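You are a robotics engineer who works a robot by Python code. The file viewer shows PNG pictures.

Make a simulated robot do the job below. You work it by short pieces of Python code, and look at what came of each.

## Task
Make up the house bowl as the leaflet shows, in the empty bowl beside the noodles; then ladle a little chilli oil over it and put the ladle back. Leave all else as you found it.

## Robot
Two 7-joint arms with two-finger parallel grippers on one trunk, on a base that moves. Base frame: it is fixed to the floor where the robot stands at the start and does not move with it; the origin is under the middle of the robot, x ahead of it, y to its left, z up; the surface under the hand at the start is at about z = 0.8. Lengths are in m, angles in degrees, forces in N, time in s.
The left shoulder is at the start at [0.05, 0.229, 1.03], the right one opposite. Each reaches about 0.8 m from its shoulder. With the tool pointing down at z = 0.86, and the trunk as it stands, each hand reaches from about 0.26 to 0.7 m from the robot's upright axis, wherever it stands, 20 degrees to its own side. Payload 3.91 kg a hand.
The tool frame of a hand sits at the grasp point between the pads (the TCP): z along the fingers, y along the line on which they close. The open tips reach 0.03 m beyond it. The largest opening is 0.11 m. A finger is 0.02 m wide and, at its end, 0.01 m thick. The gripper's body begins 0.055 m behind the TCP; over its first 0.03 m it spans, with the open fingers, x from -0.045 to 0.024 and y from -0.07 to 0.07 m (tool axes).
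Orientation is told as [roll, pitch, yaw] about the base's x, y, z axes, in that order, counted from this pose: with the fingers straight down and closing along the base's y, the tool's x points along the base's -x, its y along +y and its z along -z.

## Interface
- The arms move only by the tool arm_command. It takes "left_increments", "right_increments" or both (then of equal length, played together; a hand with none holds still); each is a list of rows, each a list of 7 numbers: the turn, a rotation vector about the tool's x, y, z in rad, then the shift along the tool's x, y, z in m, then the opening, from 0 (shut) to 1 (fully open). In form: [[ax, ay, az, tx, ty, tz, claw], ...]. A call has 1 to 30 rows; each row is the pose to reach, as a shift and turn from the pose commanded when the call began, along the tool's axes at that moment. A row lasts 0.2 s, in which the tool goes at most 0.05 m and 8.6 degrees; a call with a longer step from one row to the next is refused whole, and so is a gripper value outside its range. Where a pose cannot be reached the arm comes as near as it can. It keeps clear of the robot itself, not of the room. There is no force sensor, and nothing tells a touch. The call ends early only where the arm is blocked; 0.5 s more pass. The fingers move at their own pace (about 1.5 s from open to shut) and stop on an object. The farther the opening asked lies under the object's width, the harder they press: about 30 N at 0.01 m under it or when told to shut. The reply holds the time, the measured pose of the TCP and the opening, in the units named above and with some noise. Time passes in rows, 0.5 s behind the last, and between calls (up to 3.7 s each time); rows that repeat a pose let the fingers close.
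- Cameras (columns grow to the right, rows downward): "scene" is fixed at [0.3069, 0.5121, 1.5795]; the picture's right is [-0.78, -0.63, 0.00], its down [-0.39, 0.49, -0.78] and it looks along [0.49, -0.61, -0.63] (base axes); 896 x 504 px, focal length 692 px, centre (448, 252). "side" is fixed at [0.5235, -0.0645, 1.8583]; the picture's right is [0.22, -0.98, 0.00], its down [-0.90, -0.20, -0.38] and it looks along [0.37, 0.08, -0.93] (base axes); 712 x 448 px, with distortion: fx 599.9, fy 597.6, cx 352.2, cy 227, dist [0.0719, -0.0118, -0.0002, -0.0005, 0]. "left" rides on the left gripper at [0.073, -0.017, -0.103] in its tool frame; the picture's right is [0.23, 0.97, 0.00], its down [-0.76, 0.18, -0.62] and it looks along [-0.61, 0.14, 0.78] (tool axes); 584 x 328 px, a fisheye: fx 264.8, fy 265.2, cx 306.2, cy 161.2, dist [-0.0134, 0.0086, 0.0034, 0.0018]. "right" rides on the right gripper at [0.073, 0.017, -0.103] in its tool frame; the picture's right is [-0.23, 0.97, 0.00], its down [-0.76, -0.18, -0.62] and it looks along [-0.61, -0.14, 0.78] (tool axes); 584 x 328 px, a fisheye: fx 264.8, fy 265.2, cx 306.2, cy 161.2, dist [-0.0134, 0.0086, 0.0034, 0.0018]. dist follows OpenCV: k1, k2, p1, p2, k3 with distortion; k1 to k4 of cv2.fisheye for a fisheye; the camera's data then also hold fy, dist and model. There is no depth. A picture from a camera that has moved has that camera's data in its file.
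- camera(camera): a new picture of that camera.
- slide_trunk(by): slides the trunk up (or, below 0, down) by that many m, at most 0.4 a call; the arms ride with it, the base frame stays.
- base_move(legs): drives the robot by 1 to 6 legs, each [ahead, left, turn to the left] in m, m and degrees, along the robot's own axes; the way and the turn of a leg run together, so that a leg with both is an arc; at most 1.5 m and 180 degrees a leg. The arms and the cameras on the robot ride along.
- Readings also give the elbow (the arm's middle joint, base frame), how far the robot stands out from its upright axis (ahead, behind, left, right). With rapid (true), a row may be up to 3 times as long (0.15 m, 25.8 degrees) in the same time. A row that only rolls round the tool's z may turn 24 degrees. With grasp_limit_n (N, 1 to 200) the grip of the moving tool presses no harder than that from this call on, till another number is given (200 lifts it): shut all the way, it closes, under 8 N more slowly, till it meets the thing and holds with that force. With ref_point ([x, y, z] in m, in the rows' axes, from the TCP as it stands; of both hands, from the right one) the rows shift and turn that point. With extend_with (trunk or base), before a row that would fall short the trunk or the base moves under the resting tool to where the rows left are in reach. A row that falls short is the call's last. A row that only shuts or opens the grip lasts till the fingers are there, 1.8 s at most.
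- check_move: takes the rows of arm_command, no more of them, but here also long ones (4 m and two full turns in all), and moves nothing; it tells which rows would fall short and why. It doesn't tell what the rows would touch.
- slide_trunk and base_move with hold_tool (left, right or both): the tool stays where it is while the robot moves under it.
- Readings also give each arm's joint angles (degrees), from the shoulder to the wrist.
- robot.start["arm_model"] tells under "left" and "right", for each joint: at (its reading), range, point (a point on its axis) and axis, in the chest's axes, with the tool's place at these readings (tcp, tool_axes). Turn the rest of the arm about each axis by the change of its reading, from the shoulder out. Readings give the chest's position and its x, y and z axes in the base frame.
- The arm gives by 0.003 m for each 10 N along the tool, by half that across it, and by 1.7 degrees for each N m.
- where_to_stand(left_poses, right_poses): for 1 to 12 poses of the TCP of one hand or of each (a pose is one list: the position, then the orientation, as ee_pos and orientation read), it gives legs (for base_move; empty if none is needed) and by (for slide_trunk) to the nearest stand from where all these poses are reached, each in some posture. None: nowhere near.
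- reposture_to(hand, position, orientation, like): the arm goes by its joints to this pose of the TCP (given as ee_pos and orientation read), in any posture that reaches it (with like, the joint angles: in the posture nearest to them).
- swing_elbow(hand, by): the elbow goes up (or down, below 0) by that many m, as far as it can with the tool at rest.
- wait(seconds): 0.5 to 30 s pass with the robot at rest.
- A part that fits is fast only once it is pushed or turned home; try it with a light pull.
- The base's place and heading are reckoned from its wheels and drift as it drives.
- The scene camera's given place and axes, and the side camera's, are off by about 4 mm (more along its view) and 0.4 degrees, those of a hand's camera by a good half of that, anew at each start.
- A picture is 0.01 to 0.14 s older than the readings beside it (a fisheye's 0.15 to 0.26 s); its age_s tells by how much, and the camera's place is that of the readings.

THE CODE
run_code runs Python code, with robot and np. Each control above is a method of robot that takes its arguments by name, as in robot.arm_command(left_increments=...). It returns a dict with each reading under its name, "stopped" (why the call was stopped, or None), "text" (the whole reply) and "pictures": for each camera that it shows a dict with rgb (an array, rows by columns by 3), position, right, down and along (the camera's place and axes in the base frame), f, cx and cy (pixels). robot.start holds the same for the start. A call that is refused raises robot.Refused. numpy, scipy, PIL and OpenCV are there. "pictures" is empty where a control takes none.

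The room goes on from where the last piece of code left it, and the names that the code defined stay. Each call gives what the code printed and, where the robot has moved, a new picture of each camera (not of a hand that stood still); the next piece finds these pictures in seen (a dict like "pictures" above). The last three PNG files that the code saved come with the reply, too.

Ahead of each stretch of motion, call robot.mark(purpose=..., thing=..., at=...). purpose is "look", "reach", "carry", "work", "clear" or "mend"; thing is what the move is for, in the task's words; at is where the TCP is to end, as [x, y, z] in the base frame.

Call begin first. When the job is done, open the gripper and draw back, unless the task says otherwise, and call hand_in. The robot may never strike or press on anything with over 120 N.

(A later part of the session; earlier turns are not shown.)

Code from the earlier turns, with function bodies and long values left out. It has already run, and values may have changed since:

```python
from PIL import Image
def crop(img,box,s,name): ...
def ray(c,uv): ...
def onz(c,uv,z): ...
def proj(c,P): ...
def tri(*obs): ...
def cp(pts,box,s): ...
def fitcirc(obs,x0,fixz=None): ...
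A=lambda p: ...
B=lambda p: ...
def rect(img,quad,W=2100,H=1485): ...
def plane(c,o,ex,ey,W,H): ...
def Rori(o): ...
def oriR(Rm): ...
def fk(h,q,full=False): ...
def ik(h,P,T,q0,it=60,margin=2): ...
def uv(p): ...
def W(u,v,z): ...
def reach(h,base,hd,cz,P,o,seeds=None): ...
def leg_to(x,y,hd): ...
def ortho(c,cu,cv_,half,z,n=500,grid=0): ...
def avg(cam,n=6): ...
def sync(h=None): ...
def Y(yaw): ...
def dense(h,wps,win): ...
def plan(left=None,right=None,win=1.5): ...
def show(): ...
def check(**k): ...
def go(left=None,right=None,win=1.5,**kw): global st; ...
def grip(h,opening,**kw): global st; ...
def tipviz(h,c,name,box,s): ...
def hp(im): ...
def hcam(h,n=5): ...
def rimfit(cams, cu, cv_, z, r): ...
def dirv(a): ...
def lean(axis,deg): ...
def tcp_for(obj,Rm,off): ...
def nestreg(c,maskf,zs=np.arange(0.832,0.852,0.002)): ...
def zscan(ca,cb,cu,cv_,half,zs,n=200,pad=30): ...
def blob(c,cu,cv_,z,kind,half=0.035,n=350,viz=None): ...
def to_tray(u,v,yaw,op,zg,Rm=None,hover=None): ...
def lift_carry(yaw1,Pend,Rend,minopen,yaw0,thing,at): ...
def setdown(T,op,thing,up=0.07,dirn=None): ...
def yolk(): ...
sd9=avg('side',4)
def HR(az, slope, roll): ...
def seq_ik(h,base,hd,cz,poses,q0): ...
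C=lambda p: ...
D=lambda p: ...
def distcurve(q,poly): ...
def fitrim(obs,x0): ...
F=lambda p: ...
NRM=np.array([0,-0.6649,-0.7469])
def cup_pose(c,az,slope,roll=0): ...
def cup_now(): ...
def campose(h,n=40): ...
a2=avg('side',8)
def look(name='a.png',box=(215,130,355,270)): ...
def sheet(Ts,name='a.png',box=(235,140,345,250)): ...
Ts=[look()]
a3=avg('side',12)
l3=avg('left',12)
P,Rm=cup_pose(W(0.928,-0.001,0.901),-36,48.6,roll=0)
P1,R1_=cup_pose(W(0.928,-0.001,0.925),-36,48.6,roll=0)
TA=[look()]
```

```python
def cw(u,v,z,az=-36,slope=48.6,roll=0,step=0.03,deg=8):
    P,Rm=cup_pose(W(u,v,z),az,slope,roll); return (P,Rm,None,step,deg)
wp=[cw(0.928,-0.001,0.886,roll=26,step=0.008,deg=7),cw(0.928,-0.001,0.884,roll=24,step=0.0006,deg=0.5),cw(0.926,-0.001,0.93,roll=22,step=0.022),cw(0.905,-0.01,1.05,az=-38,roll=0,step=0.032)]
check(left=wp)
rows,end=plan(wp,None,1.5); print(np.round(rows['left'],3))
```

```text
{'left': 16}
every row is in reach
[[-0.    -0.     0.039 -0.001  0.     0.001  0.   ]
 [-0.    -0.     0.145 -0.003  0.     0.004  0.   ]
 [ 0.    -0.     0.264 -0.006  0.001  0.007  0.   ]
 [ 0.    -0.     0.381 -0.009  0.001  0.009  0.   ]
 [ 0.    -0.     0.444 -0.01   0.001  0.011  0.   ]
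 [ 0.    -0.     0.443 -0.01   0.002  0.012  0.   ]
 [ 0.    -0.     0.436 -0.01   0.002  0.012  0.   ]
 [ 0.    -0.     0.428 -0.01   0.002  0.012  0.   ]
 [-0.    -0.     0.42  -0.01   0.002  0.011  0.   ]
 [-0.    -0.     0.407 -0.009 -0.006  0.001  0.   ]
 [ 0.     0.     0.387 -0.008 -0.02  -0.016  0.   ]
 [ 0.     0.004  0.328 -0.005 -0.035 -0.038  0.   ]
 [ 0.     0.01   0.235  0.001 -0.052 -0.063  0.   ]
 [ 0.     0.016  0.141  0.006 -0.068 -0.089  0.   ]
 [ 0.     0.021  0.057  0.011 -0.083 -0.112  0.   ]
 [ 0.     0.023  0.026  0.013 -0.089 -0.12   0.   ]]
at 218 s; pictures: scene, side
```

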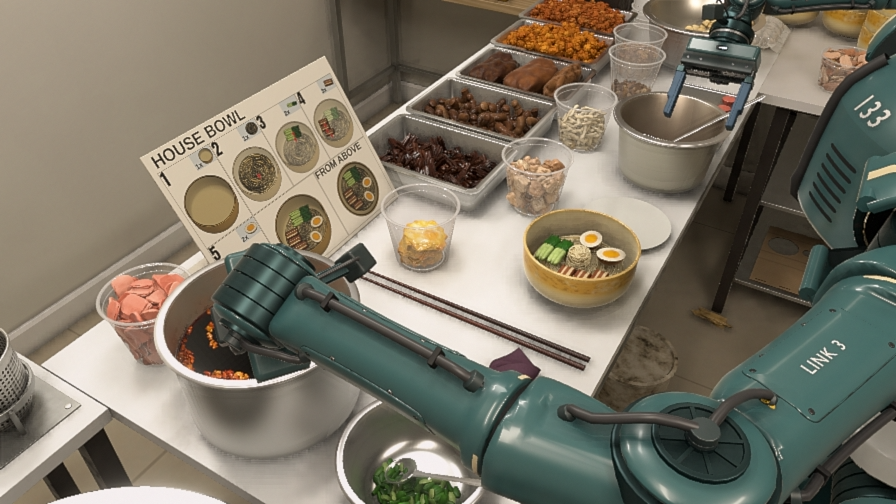

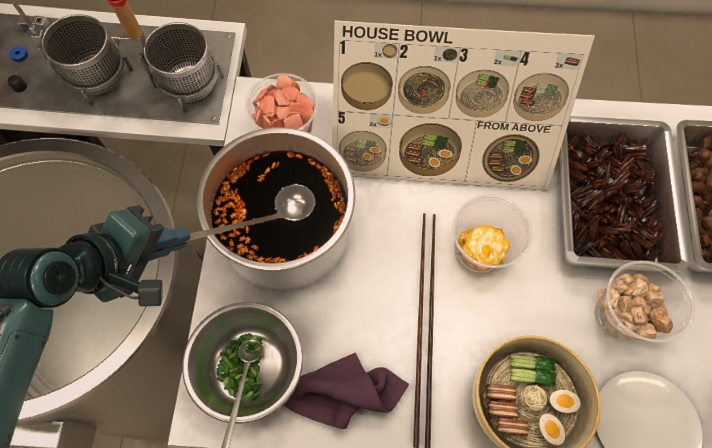

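```python
wp=[cw(0.928,-0.001,0.886,roll=26,step=0.008,deg=7),cw(0.928,-0.001,0.884,roll=24,step=0.0007,deg=0.7),cw(0.928,-0.001,0.909,roll=22,step=0.007)]
robot.mark(purpose='work',thing='ladle: scoop a little chilli oil',at=wp[-1][0].tolist())
go(left=wp,win=1.5)
cup_now()
TB=[look()]
TB.append(look())
sheet(TB)
```

```text
left uvz [0.7722 0.1426 1.1147] ori [-39.2, -14.6, 44.7] open 0.0028 err [-1.6  2.1  0.4] q [96.0, 70.5, -93.9, 72.5, 117.2, -59.0, 26.7] elbow [0.37  0.206 1.247]
right uvz [ 0.5313 -0.6195  1.0693] ori [-5.3, 47.9, -89.5] open 0.0884 err [ 1.3  0.6 -0.7] q [61.4, 95.1, -70.3, 115.4, -43.2, 68.2, -77.7] elbow [ 0.248 -0.85   1.247]
t 221.7 stopped None chest [0.2419, -0.2803, 1.2333]
cup [0.9267 0.0014 0.9093] tilt 14.8 [-0.1754 -0.1857  0.9668]
at 223 s; pictures: scene, left, side, a.png
```

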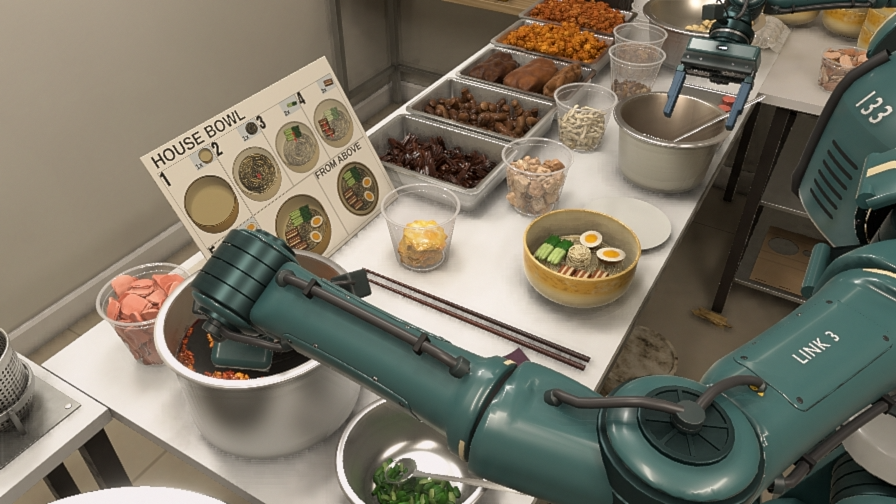

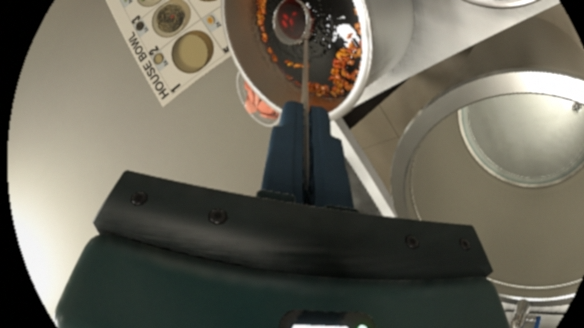

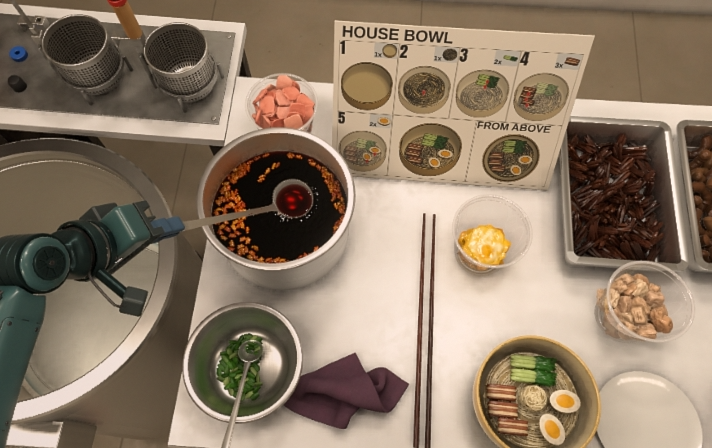

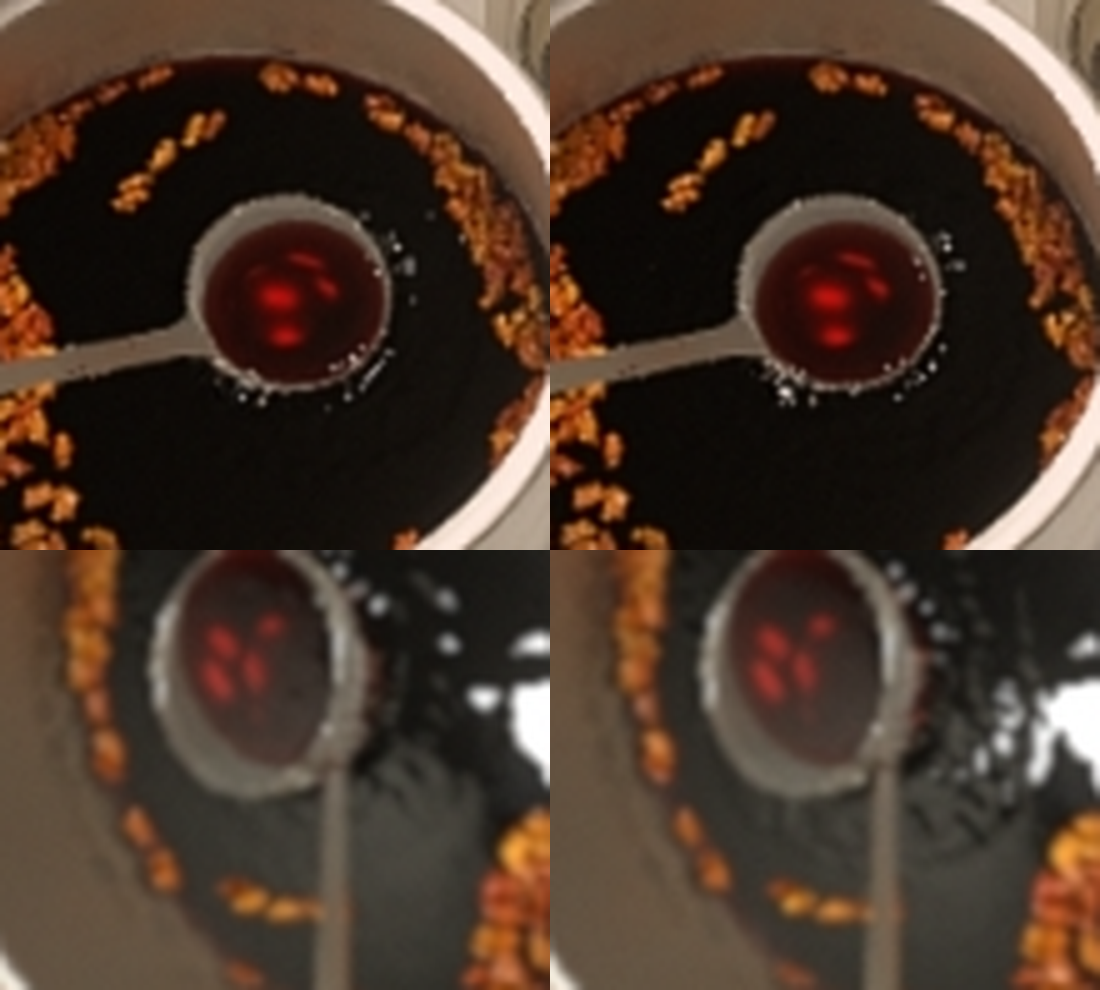

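```python
wp=[cw(0.922,-0.002,0.98,az=-36.5,roll=4,step=0.04,deg=8),cw(0.905,-0.012,1.05,az=-38,roll=0,step=0.04)]
robot.mark(purpose='carry',thing='ladle of chilli oil: lift it out of the pot',at=wp[-1][0].tolist())
go(left=wp,win=1.2)
cup_now()
TC=[look()]
TC.append(look())
sheet(TC,box=(235,125,345,235))
```

```text
left uvz [0.7436 0.1311 1.2508] ori [-41.5, 0.0, 59.9] open 0.0027 err [-1.9  0.2  0.3] q [114.1, 69.5, -92.3, 72.6, 114.9, -77.0, 57.1] elbow [0.362 0.206 1.28 ]
right uvz [ 0.5313 -0.6196  1.0693] ori [-5.3, 47.9, -89.5] open 0.0884 err [ 1.3  0.5 -0.7] q [61.6, 95.2, -70.0, 115.5, -43.1, 68.6, -77.3] elbow [ 0.248 -0.849  1.24 ]
t 225.2 stopped None chest [0.24, -0.2807, 1.2278]
cup [ 0.9036 -0.0115  1.0507] tilt 0.4 [ 0.0024 -0.0019  1.    ]
at 225 s; pictures: scene, left, side, a.png
```

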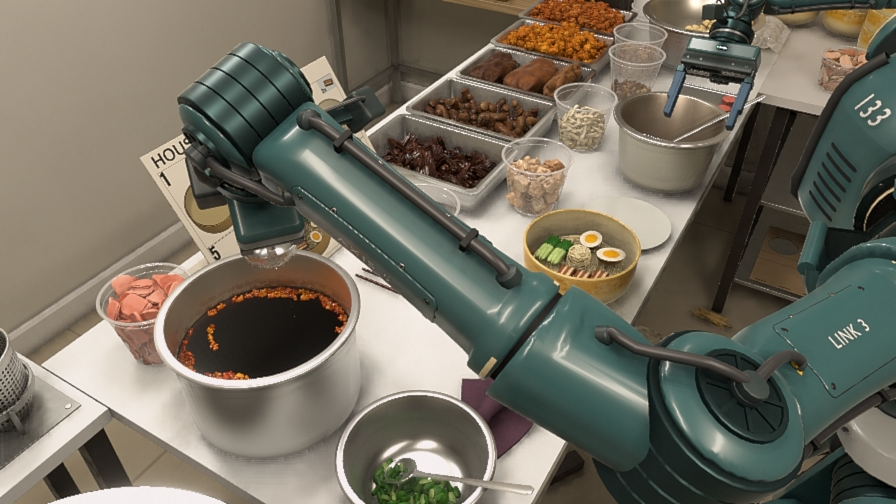

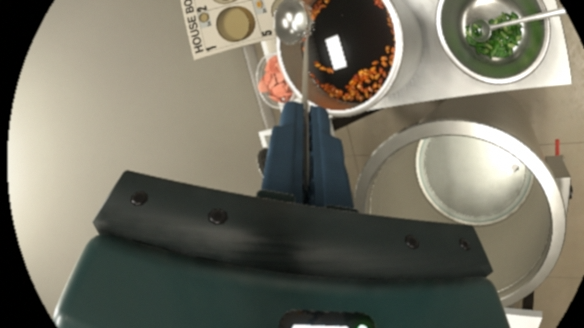

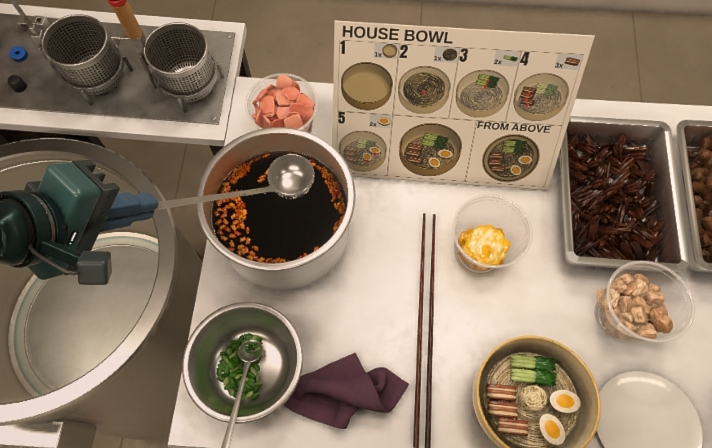

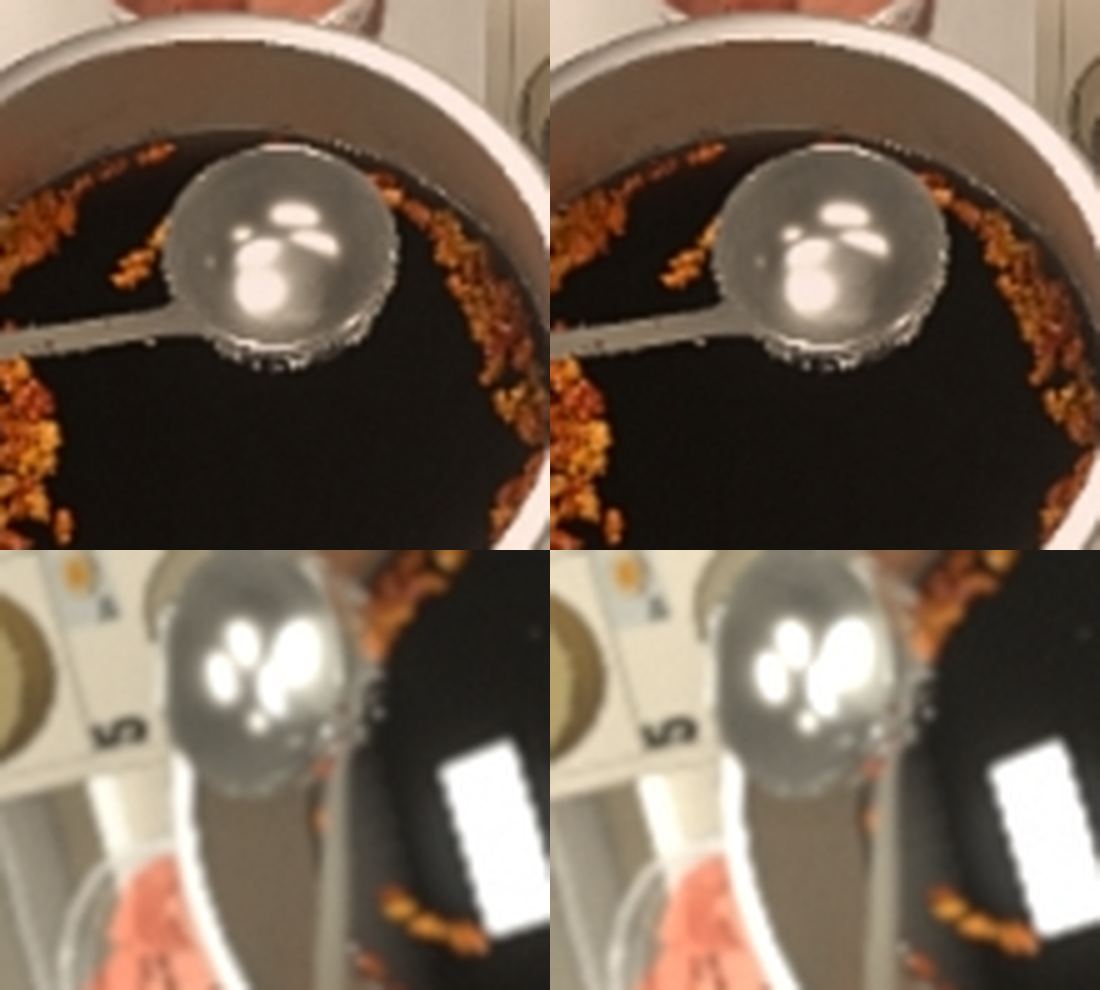

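```python
a4=avg('side',12); l4=avg('left',12); b4=avg('scene',12)
crop(b4['rgb'],(230,225,315,285),12,'b.png'); crop(a4['rgb'],(255,145,325,210),14,'a.png')
m=Image.new('RGB',(1600,660))
dry=np.mean([t[1]['rgb'].astype(float) for t in TA],0).astype(np.uint8)
m.paste(Image.fromarray(dry).crop((260,0,327,55)).resize((800,660),Image.LANCZOS),(0,0))
m.paste(Image.fromarray(l4['rgb']).crop((260,0,327,55)).resize((800,660),Image.LANCZOS),(800,0)); m.save('l.png')
```

```text
at 225 s; pictures: b.png, a.png, l.png
```

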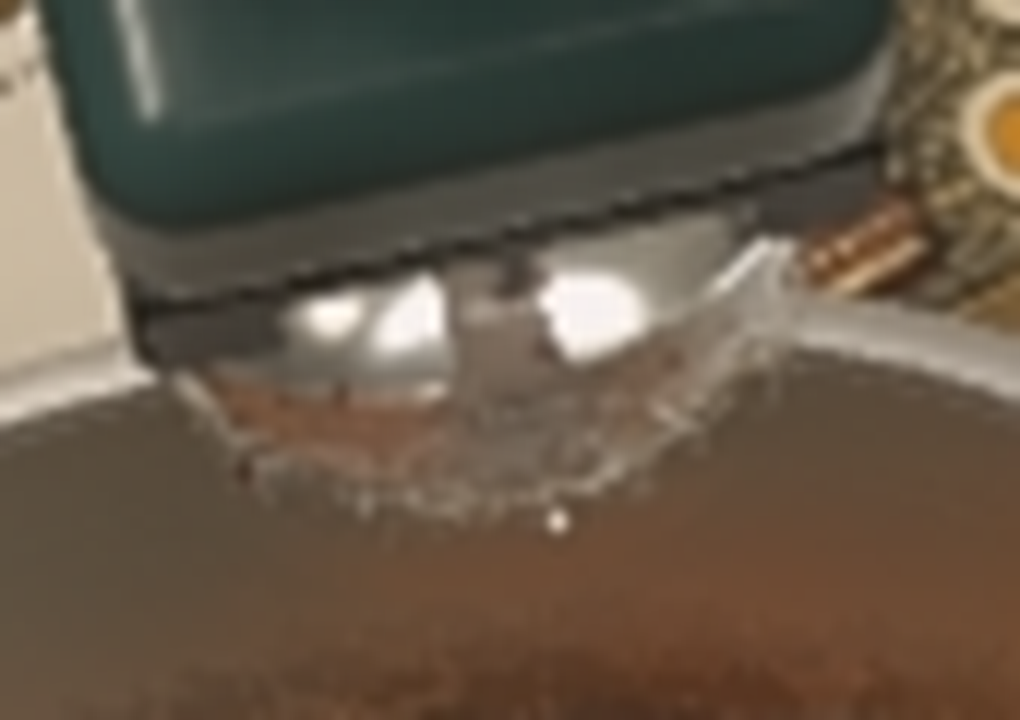

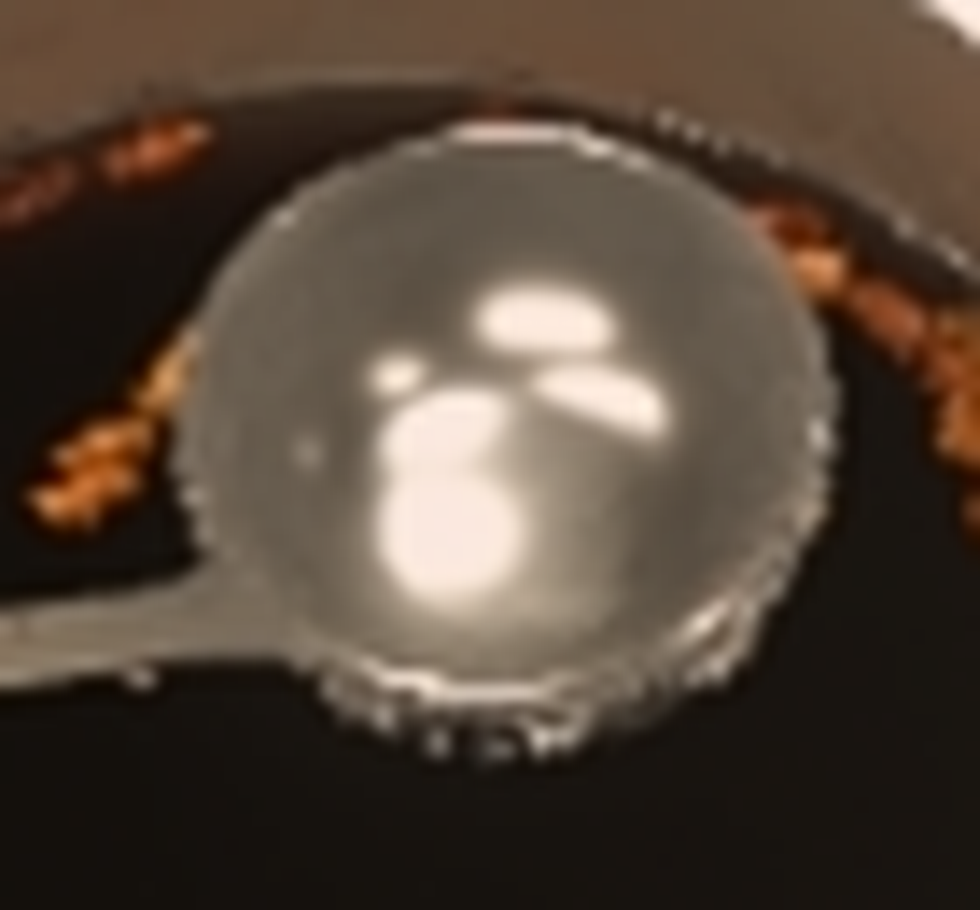

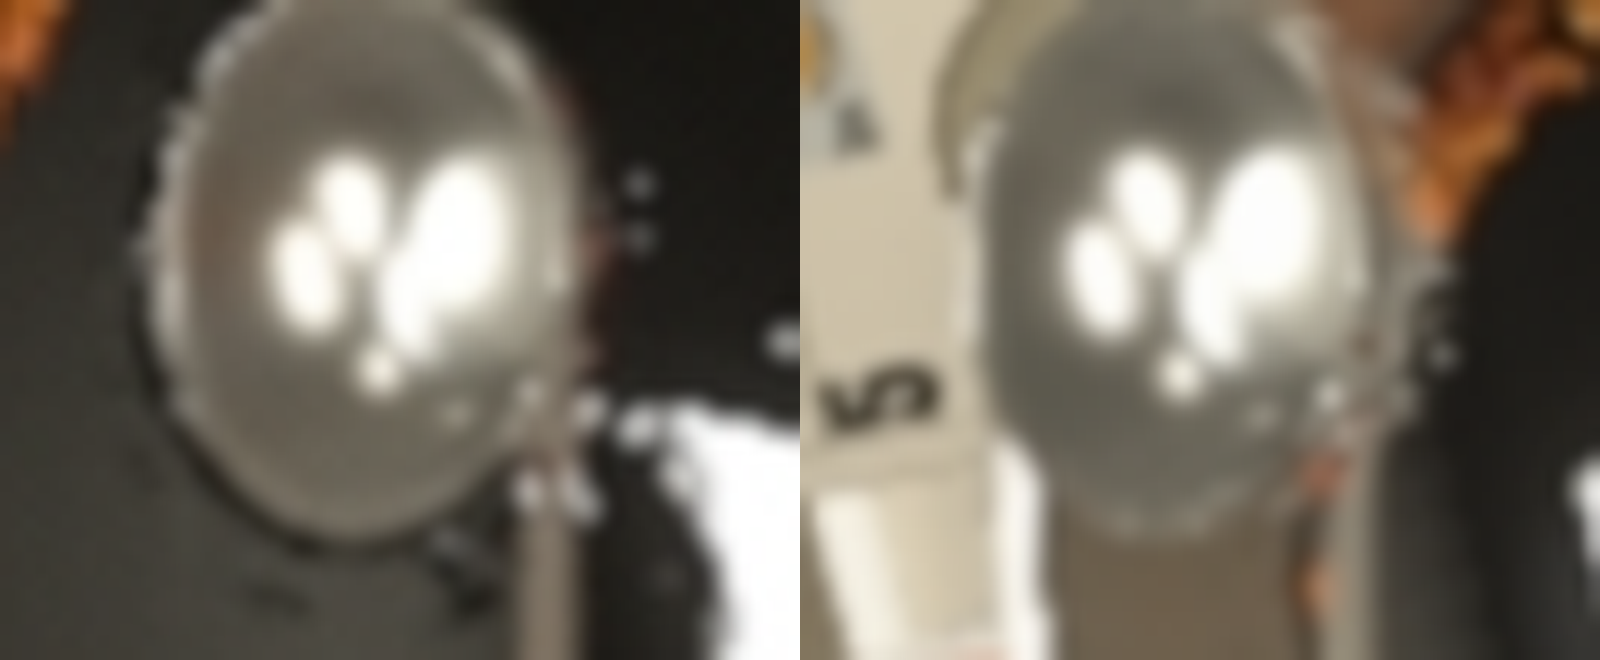

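```python
BC=np.array([0.630,-0.417])
for sl,ro in ((48.6,0),(47,30),(45,55),(42,80),(38,105),(35,125)):
    Rm=HR(-88,sl,-90+ro); n=uv(Rm@NRM); t=np.degrees(np.arccos(n[2])); d=n[:2]/max(1e-6,np.linalg.norm(n[:2]))
    print(sl,ro,'tilt',round(t,1),'dir',d.round(2),'lip',(0.035*np.cos(np.radians(t))*d).round(3),round(-0.035*np.sin(np.radians(t)),3))
carry=[cw(0.80,-0.19,1.02,az=-58,step=0.028,deg=5),cw(0.675,-0.385,0.965,az=-84,step=0.028,deg=5),cw(0.655,-0.412,0.938,az=-88,step=0.014,deg=3)]
check(left=carry,win=2.5)
print([uv(w[0]).round(3) for w in carry])
```

```text
48.6 0 tilt 0.5 dir [ 0.03 -1.  ] lip [ 0.001 -0.035] -0.0
47 30 tilt 20.1 dir [-0.97  0.22] lip [-0.032  0.007] -0.012
45 55 tilt 37.1 dir [-0.92  0.4 ] lip [-0.026  0.011] -0.021
42 80 tilt 54.2 dir [-0.83  0.56] lip [-0.017  0.011] -0.028
38 105 tilt 71.1 dir [-0.7   0.71] lip [-0.008  0.008] -0.033
35 125 tilt 83.3 dir [-0.58  0.82] lip [-0.002  0.003] -0.035
{'left': 17}
every row is in reach
[array([ 0.699, -0.001,  1.22 ]), array([ 0.667, -0.171,  1.165]), array([ 0.662, -0.198,  1.138])]
at 225 s; pictures: scene, side
```

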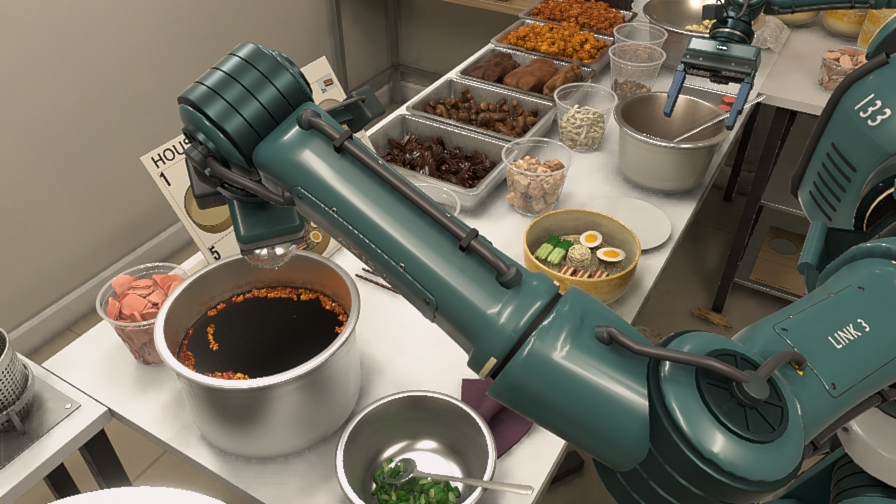

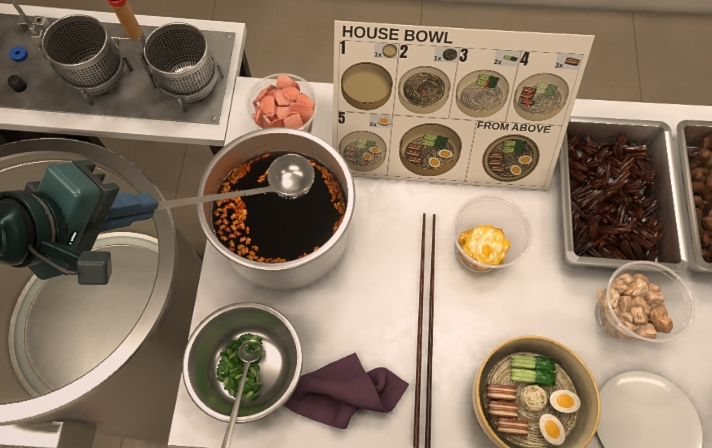

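```python
carry=[cw(0.80,-0.19,1.02,az=-58,step=0.022,deg=4),cw(0.68,-0.392,0.968,az=-84,step=0.022,deg=4),cw(0.662,-0.424,0.940,az=-88,step=0.012,deg=2.5)]
robot.mark(purpose='carry',thing='ladle of chilli oil: to above the house bowl',at=carry[-1][0].tolist())
go(left=carry,win=2.5)
cup_now()
a5=avg('side',4); r5=avg('right',4); b5=avg('scene',4)
crop(a5['rgb'],(440,290,640,448),5,'a.png'); crop(b5['rgb'],(490,140,680,320),5,'b.png'); crop(r5['rgb'],(280,0,480,120),5,'r.png')
```

```text
left uvz [ 0.6677 -0.2076  1.1408] ori [-41.2, -0.1, 9.9] open 0.0027 err [-1.4  2.3  0.3] q [101.4, 49.1, -95.0, 101.4, 124.6, -59.5, 47.2] elbow [0.464 0.142 1.269]
right uvz [ 0.5312 -0.6196  1.0694] ori [-5.3, 47.9, -89.5] open 0.0884 err [ 1.2  0.5 -0.6] q [61.7, 95.2, -69.9, 115.5, -43.0, 68.7, -77.2] elbow [ 0.247 -0.85   1.238]
t 229.9 stopped None chest [0.2403, -0.2809, 1.2275]
cup [ 0.6617 -0.4208  0.9396] tilt 0.6 [-0.0014 -0.0084  0.9999]
at 230 s; pictures: scene, left, side, a.png, b.png, r.png
```

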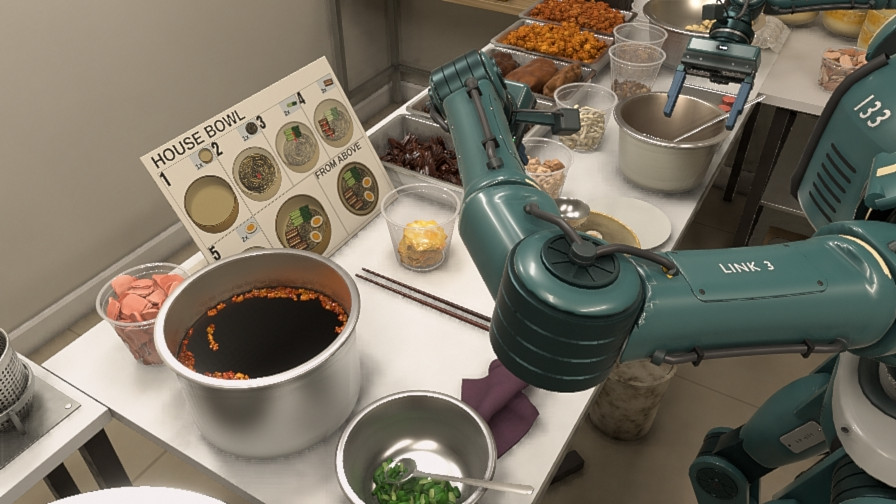

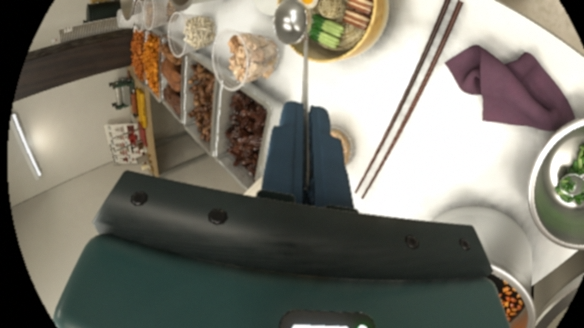

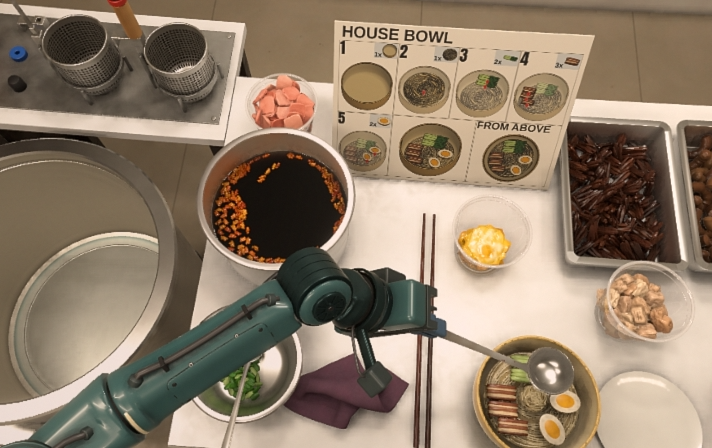

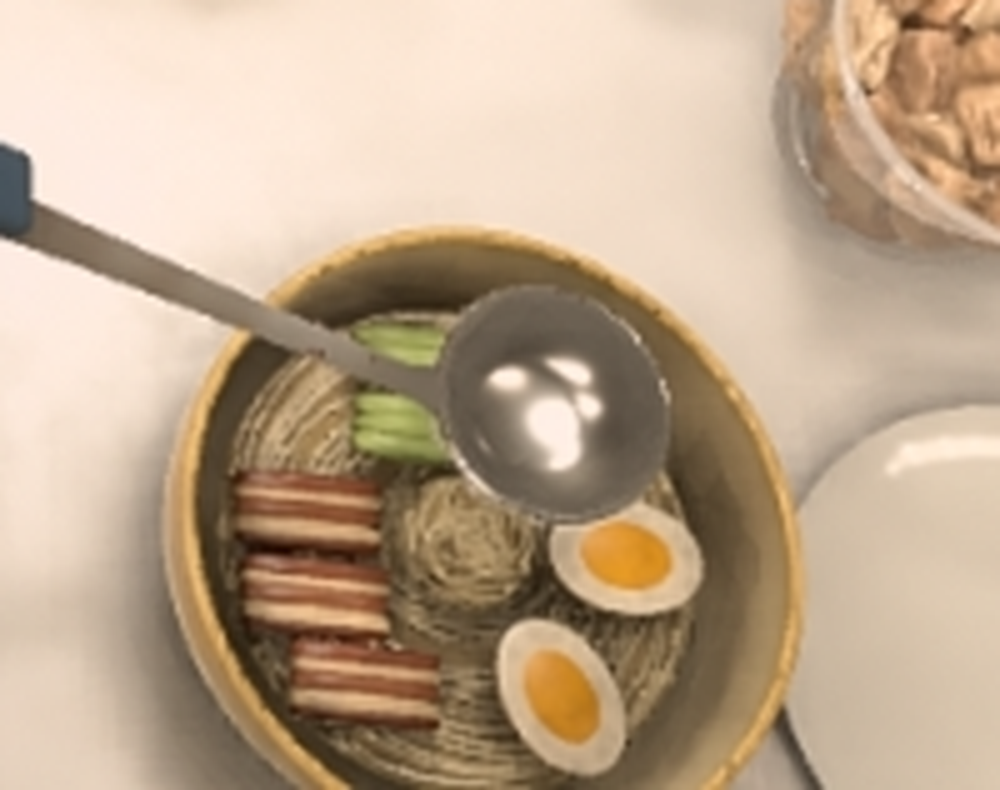

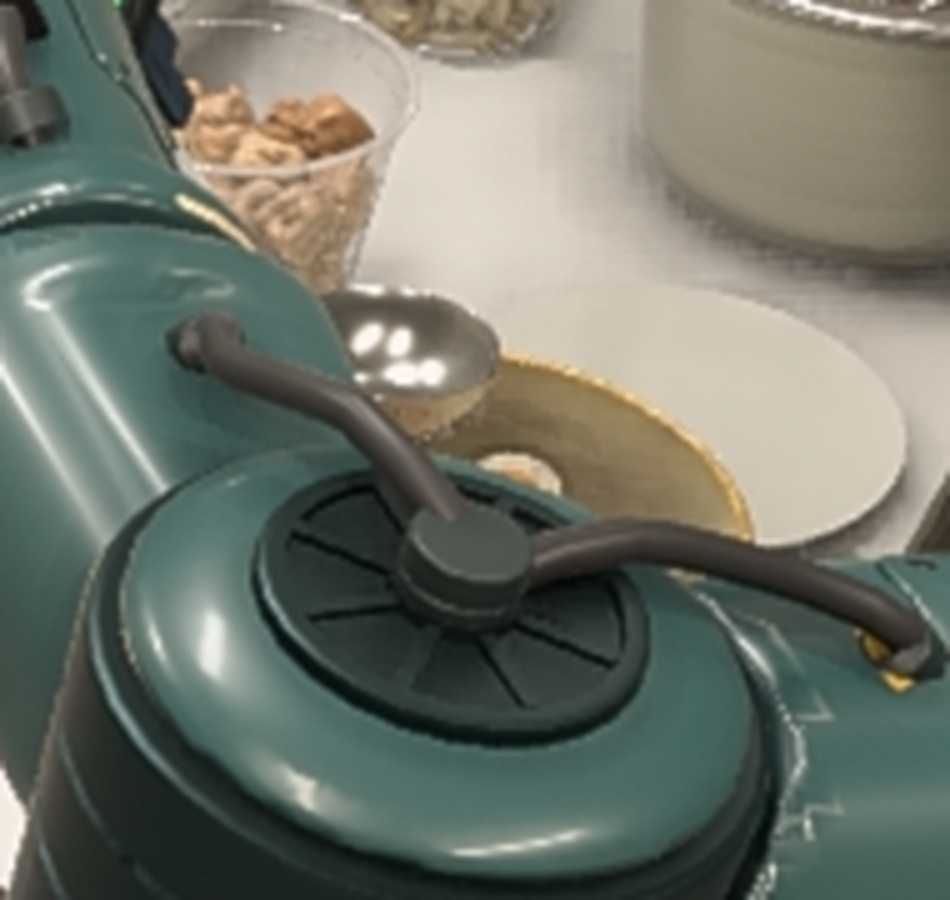

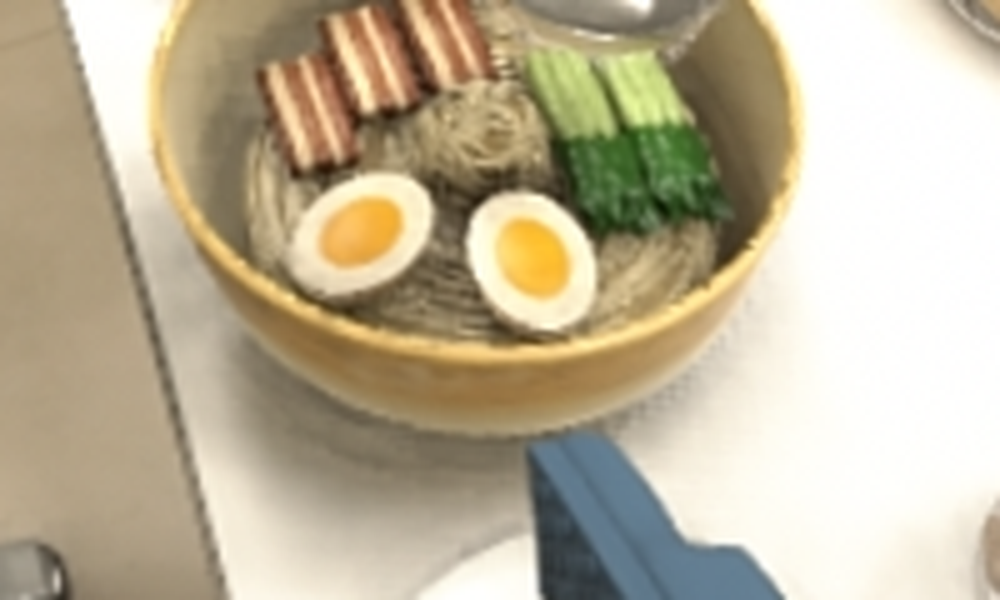

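```python
wp=[cw(0.661,-0.425,0.936,az=-88,slope=47,roll=30,step=0.02,deg=7),cw(0.657,-0.427,0.934,az=-88,slope=44.5,roll=60,step=0.02,deg=7)]
robot.mark(purpose='work',thing='ladle a little chilli oil over the house bowl',at=wp[-1][0].tolist())
go(left=wp,win=1.2)
cup_now()
s6=robot.camera(camera='side')['pictures']['side']; r6=robot.camera(camera='right')['pictures']['right']
crop(s6['rgb'],(440,290,640,448),5,'a.png'); crop(r6['rgb'],(280,0,480,120),5,'r.png')
```

```text
left uvz [ 0.6789 -0.2163  1.1379] ori [-27.0, -38.5, -40.5] open 0.0027 err [-1.8  0.4  0.6] q [92.5, 48.3, -85.1, 99.1, 122.2, -60.4, -13.4] elbow [0.471 0.136 1.235]
right uvz [ 0.5312 -0.6197  1.0693] ori [-5.3, 47.9, -89.5] open 0.0884 err [ 1.2  0.4 -0.7] q [62.0, 95.3, -69.5, 115.6, -42.9, 69.2, -76.7] elbow [ 0.248 -0.85   1.237]
t 232.1 stopped None chest [0.2408, -0.2791, 1.2241]
cup [ 0.6567 -0.4274  0.9355] tilt 40.8 [-0.5898  0.2811  0.7571]
at 232 s; pictures: scene, left, side, a.png, r.png
```

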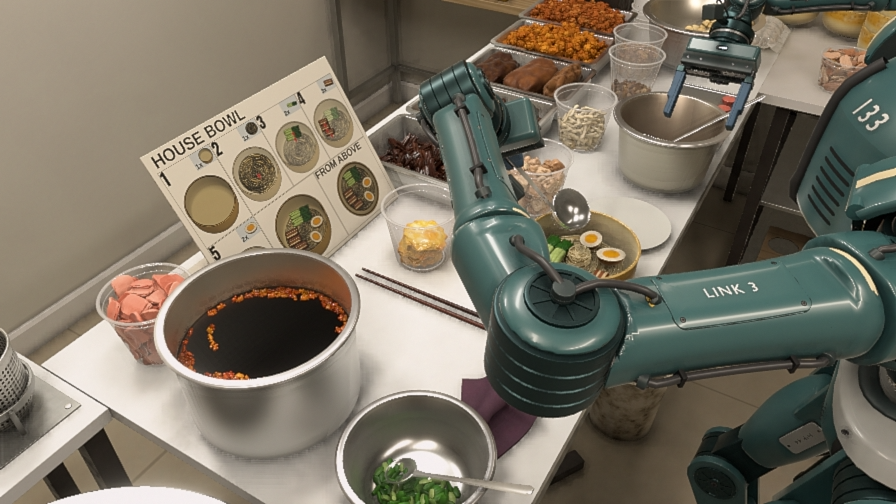

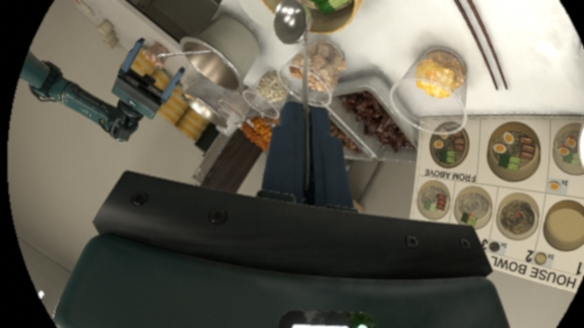

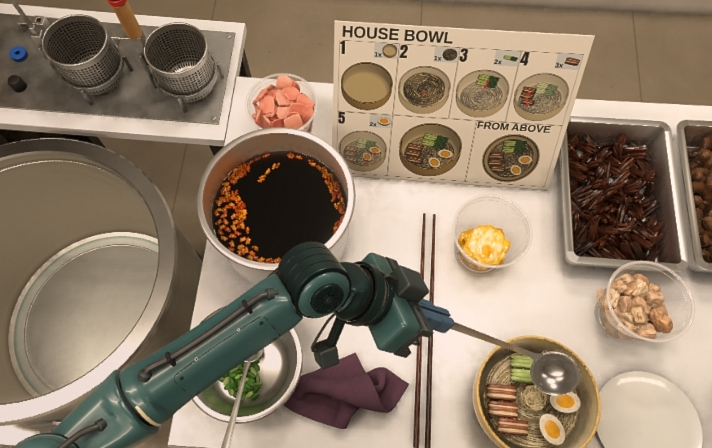

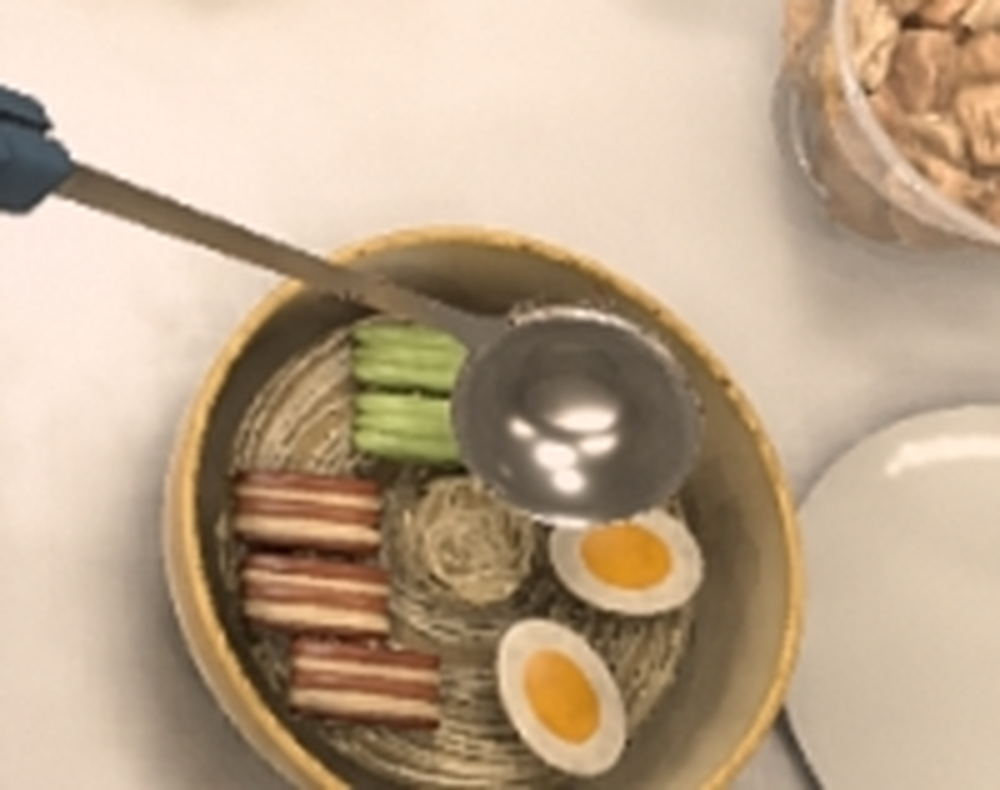

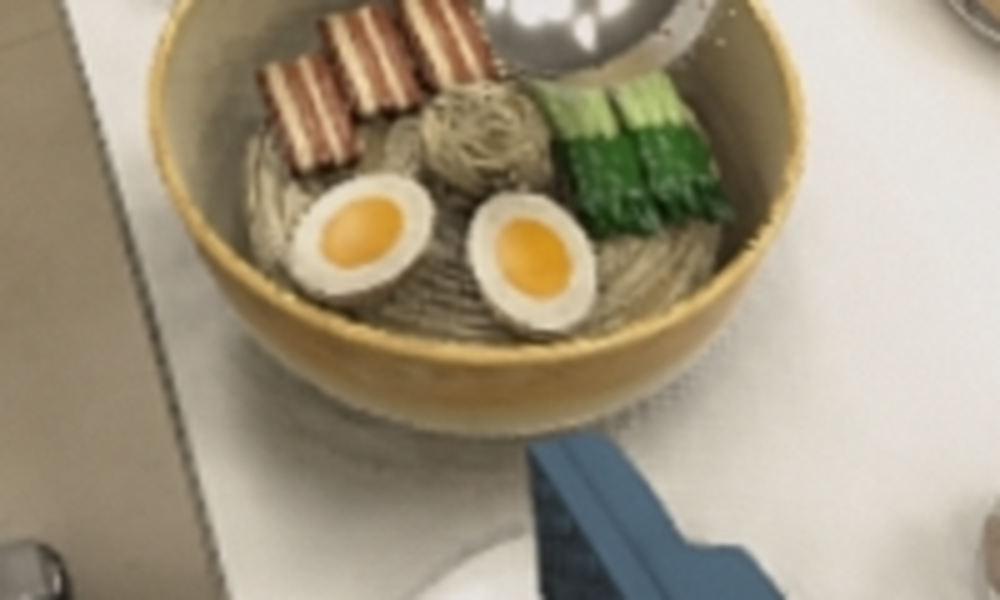

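```python
wp=[cw(0.650,-0.428,0.932,az=-88,slope=41,roll=90,step=0.02,deg=8),cw(0.642,-0.426,0.932,az=-88,slope=36,roll=120,step=0.02,deg=8)]
robot.mark(purpose='work',thing='ladle a little chilli oil over the house bowl',at=wp[-1][0].tolist())
go(left=wp,win=1.2)
cup_now()
s7=robot.camera(camera='side')['pictures']['side']; r7=robot.camera(camera='right')['pictures']['right']; b7=avg('scene',4)
crop(s7['rgb'],(440,290,640,448),5,'a.png'); crop(r7['rgb'],(280,0,480,120),5,'r.png'); crop(b7['rgb'],(500,160,660,310),6,'b.png')
```

```text
left uvz [ 0.6485 -0.2037  1.1234] ori [34.5, -44.6, -124.9] open 0.0027 err [-2.8  0.9 -1.1] q [76.4, 55.2, -71.9, 106.8, 121.2, -57.5, -76.8] elbow [0.436 0.165 1.192]
right uvz [ 0.5311 -0.6196  1.0693] ori [-5.3, 47.9, -89.5] open 0.0884 err [ 1.1  0.5 -0.7] q [62.3, 95.1, -71.1, 115.5, -43.2, 68.3, -77.6] elbow [ 0.249 -0.848  1.242]
t 234.3 stopped None chest [0.24, -0.28, 1.2328]
cup [ 0.6381 -0.4249  0.9312] tilt 80.2 [-0.5998  0.7818  0.1701]
at 234 s; pictures: scene, left, side, a.png, r.png, b.png
```

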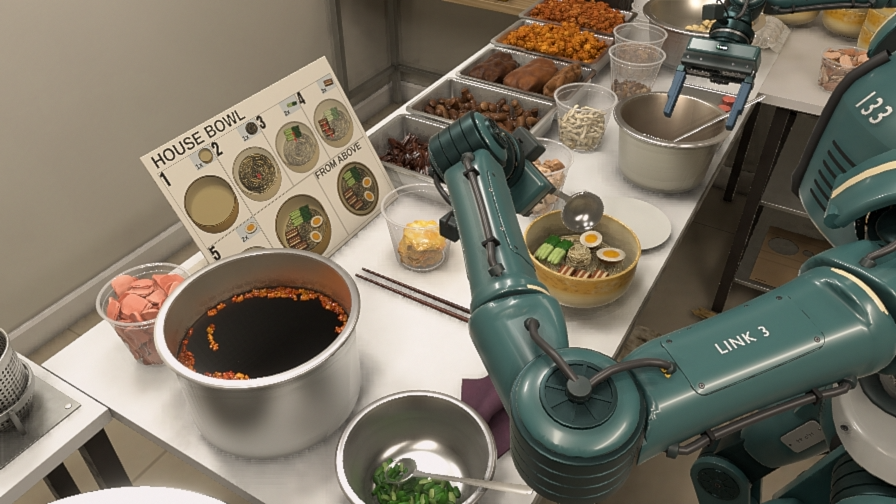

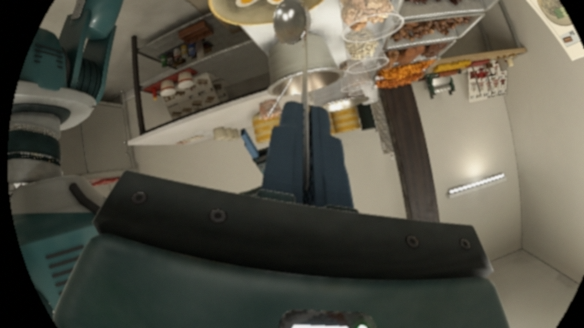

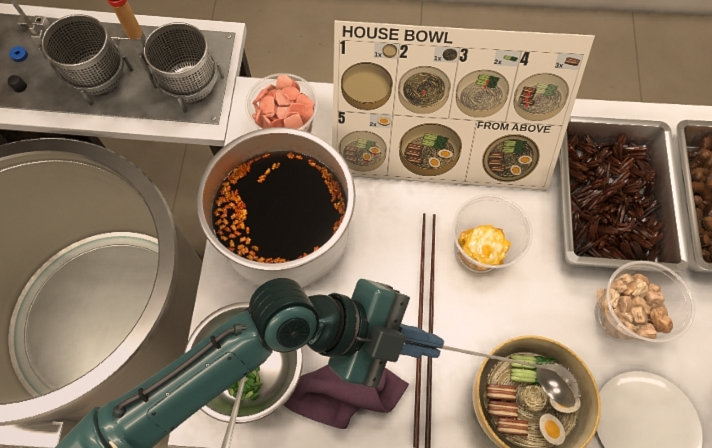

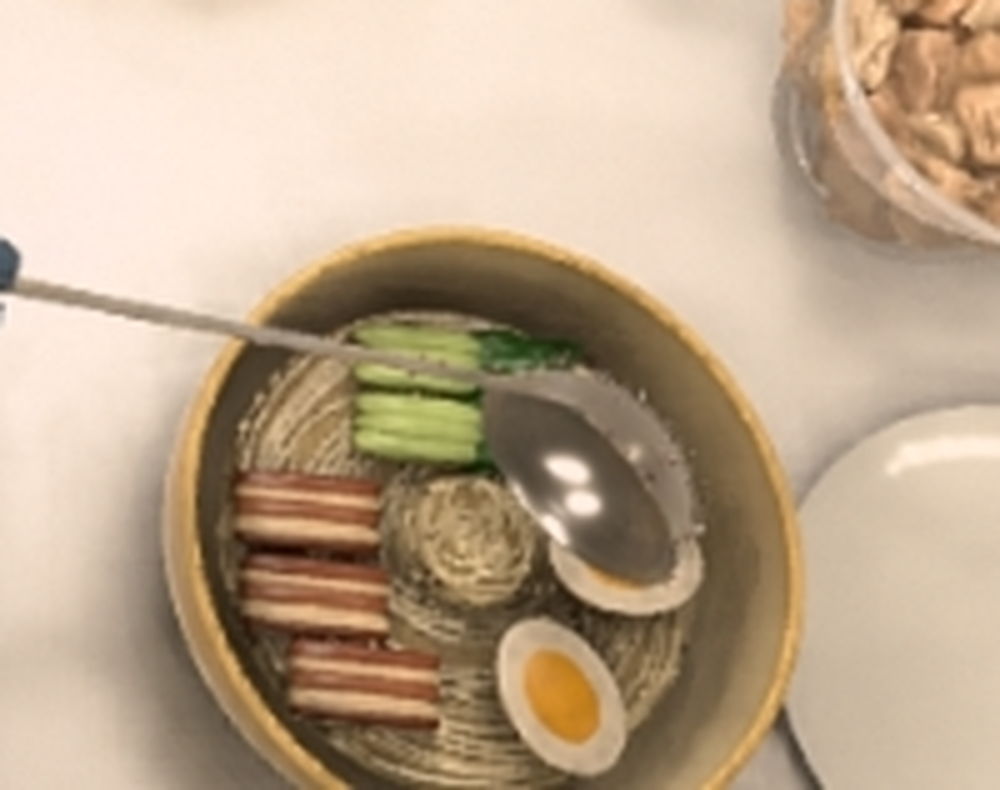

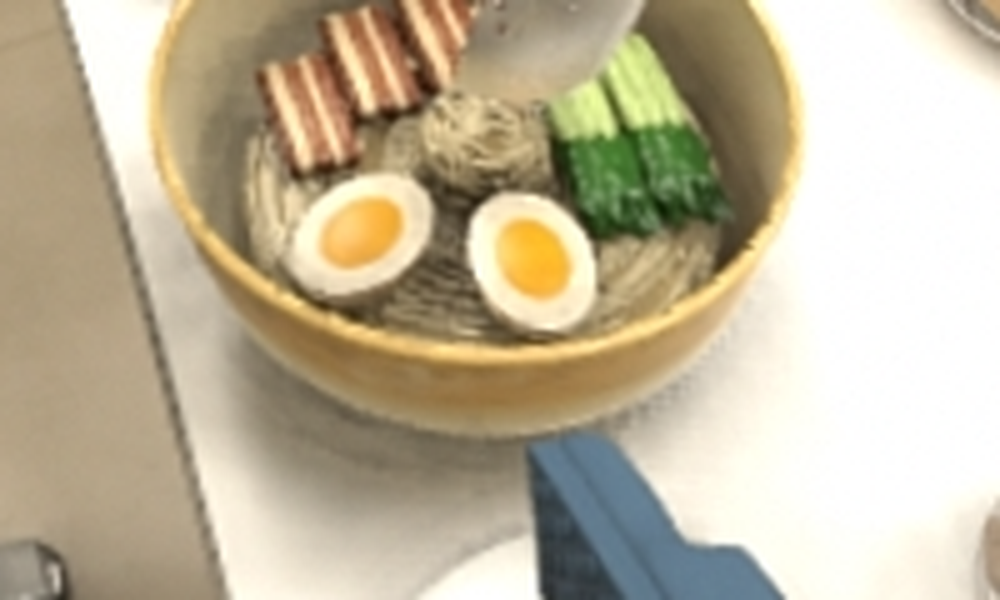

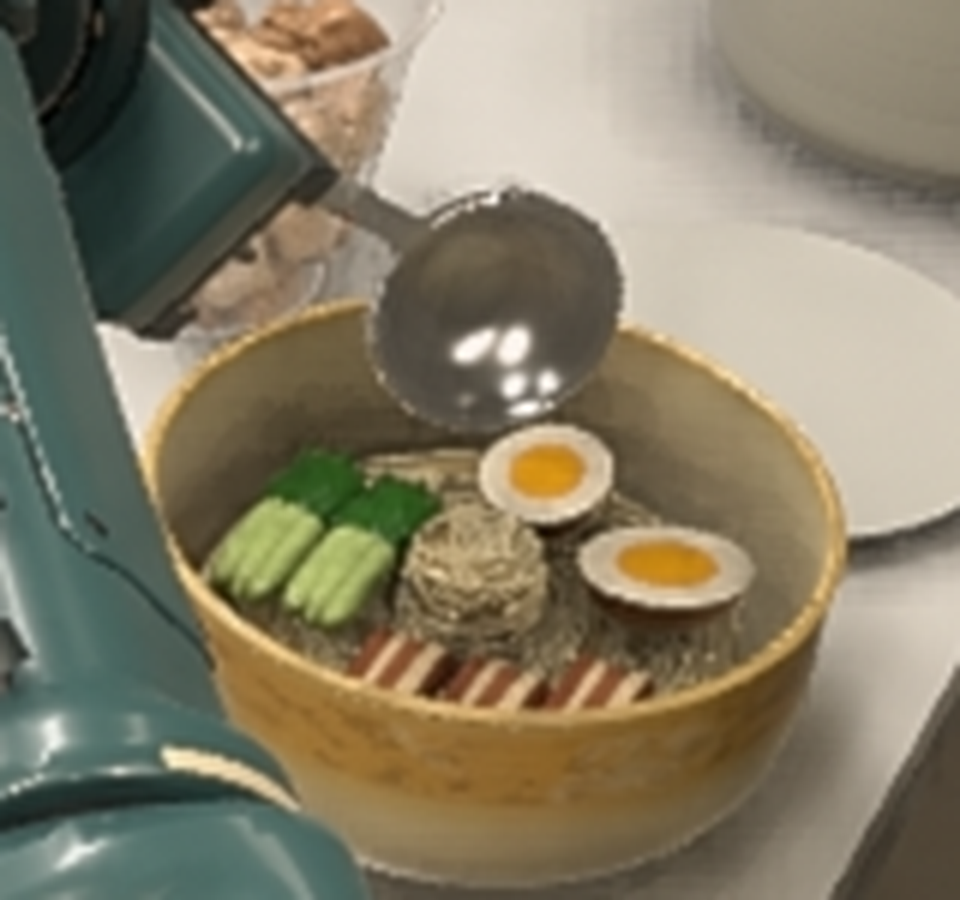

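```python
back=[cw(0.655,-0.42,0.955,az=-87,slope=43,roll=75,step=0.03,deg=14),
      cw(0.78,-0.23,1.02,az=-66,slope=47,roll=35,step=0.035,deg=7),
      cw(0.885,-0.035,1.02,az=-50,roll=26,step=0.035,deg=6),
      cw(0.900,-0.020,0.96,az=-48,roll=26,step=0.03),
      cw(0.900,-0.020,0.905,az=-48,roll=26,step=0.018)]
try:
    check(left=back,win=2)
except Exception as e: print(e)
```

```text
{'left': 24}
every row is in reach
at 234 s; pictures: scene, side
```

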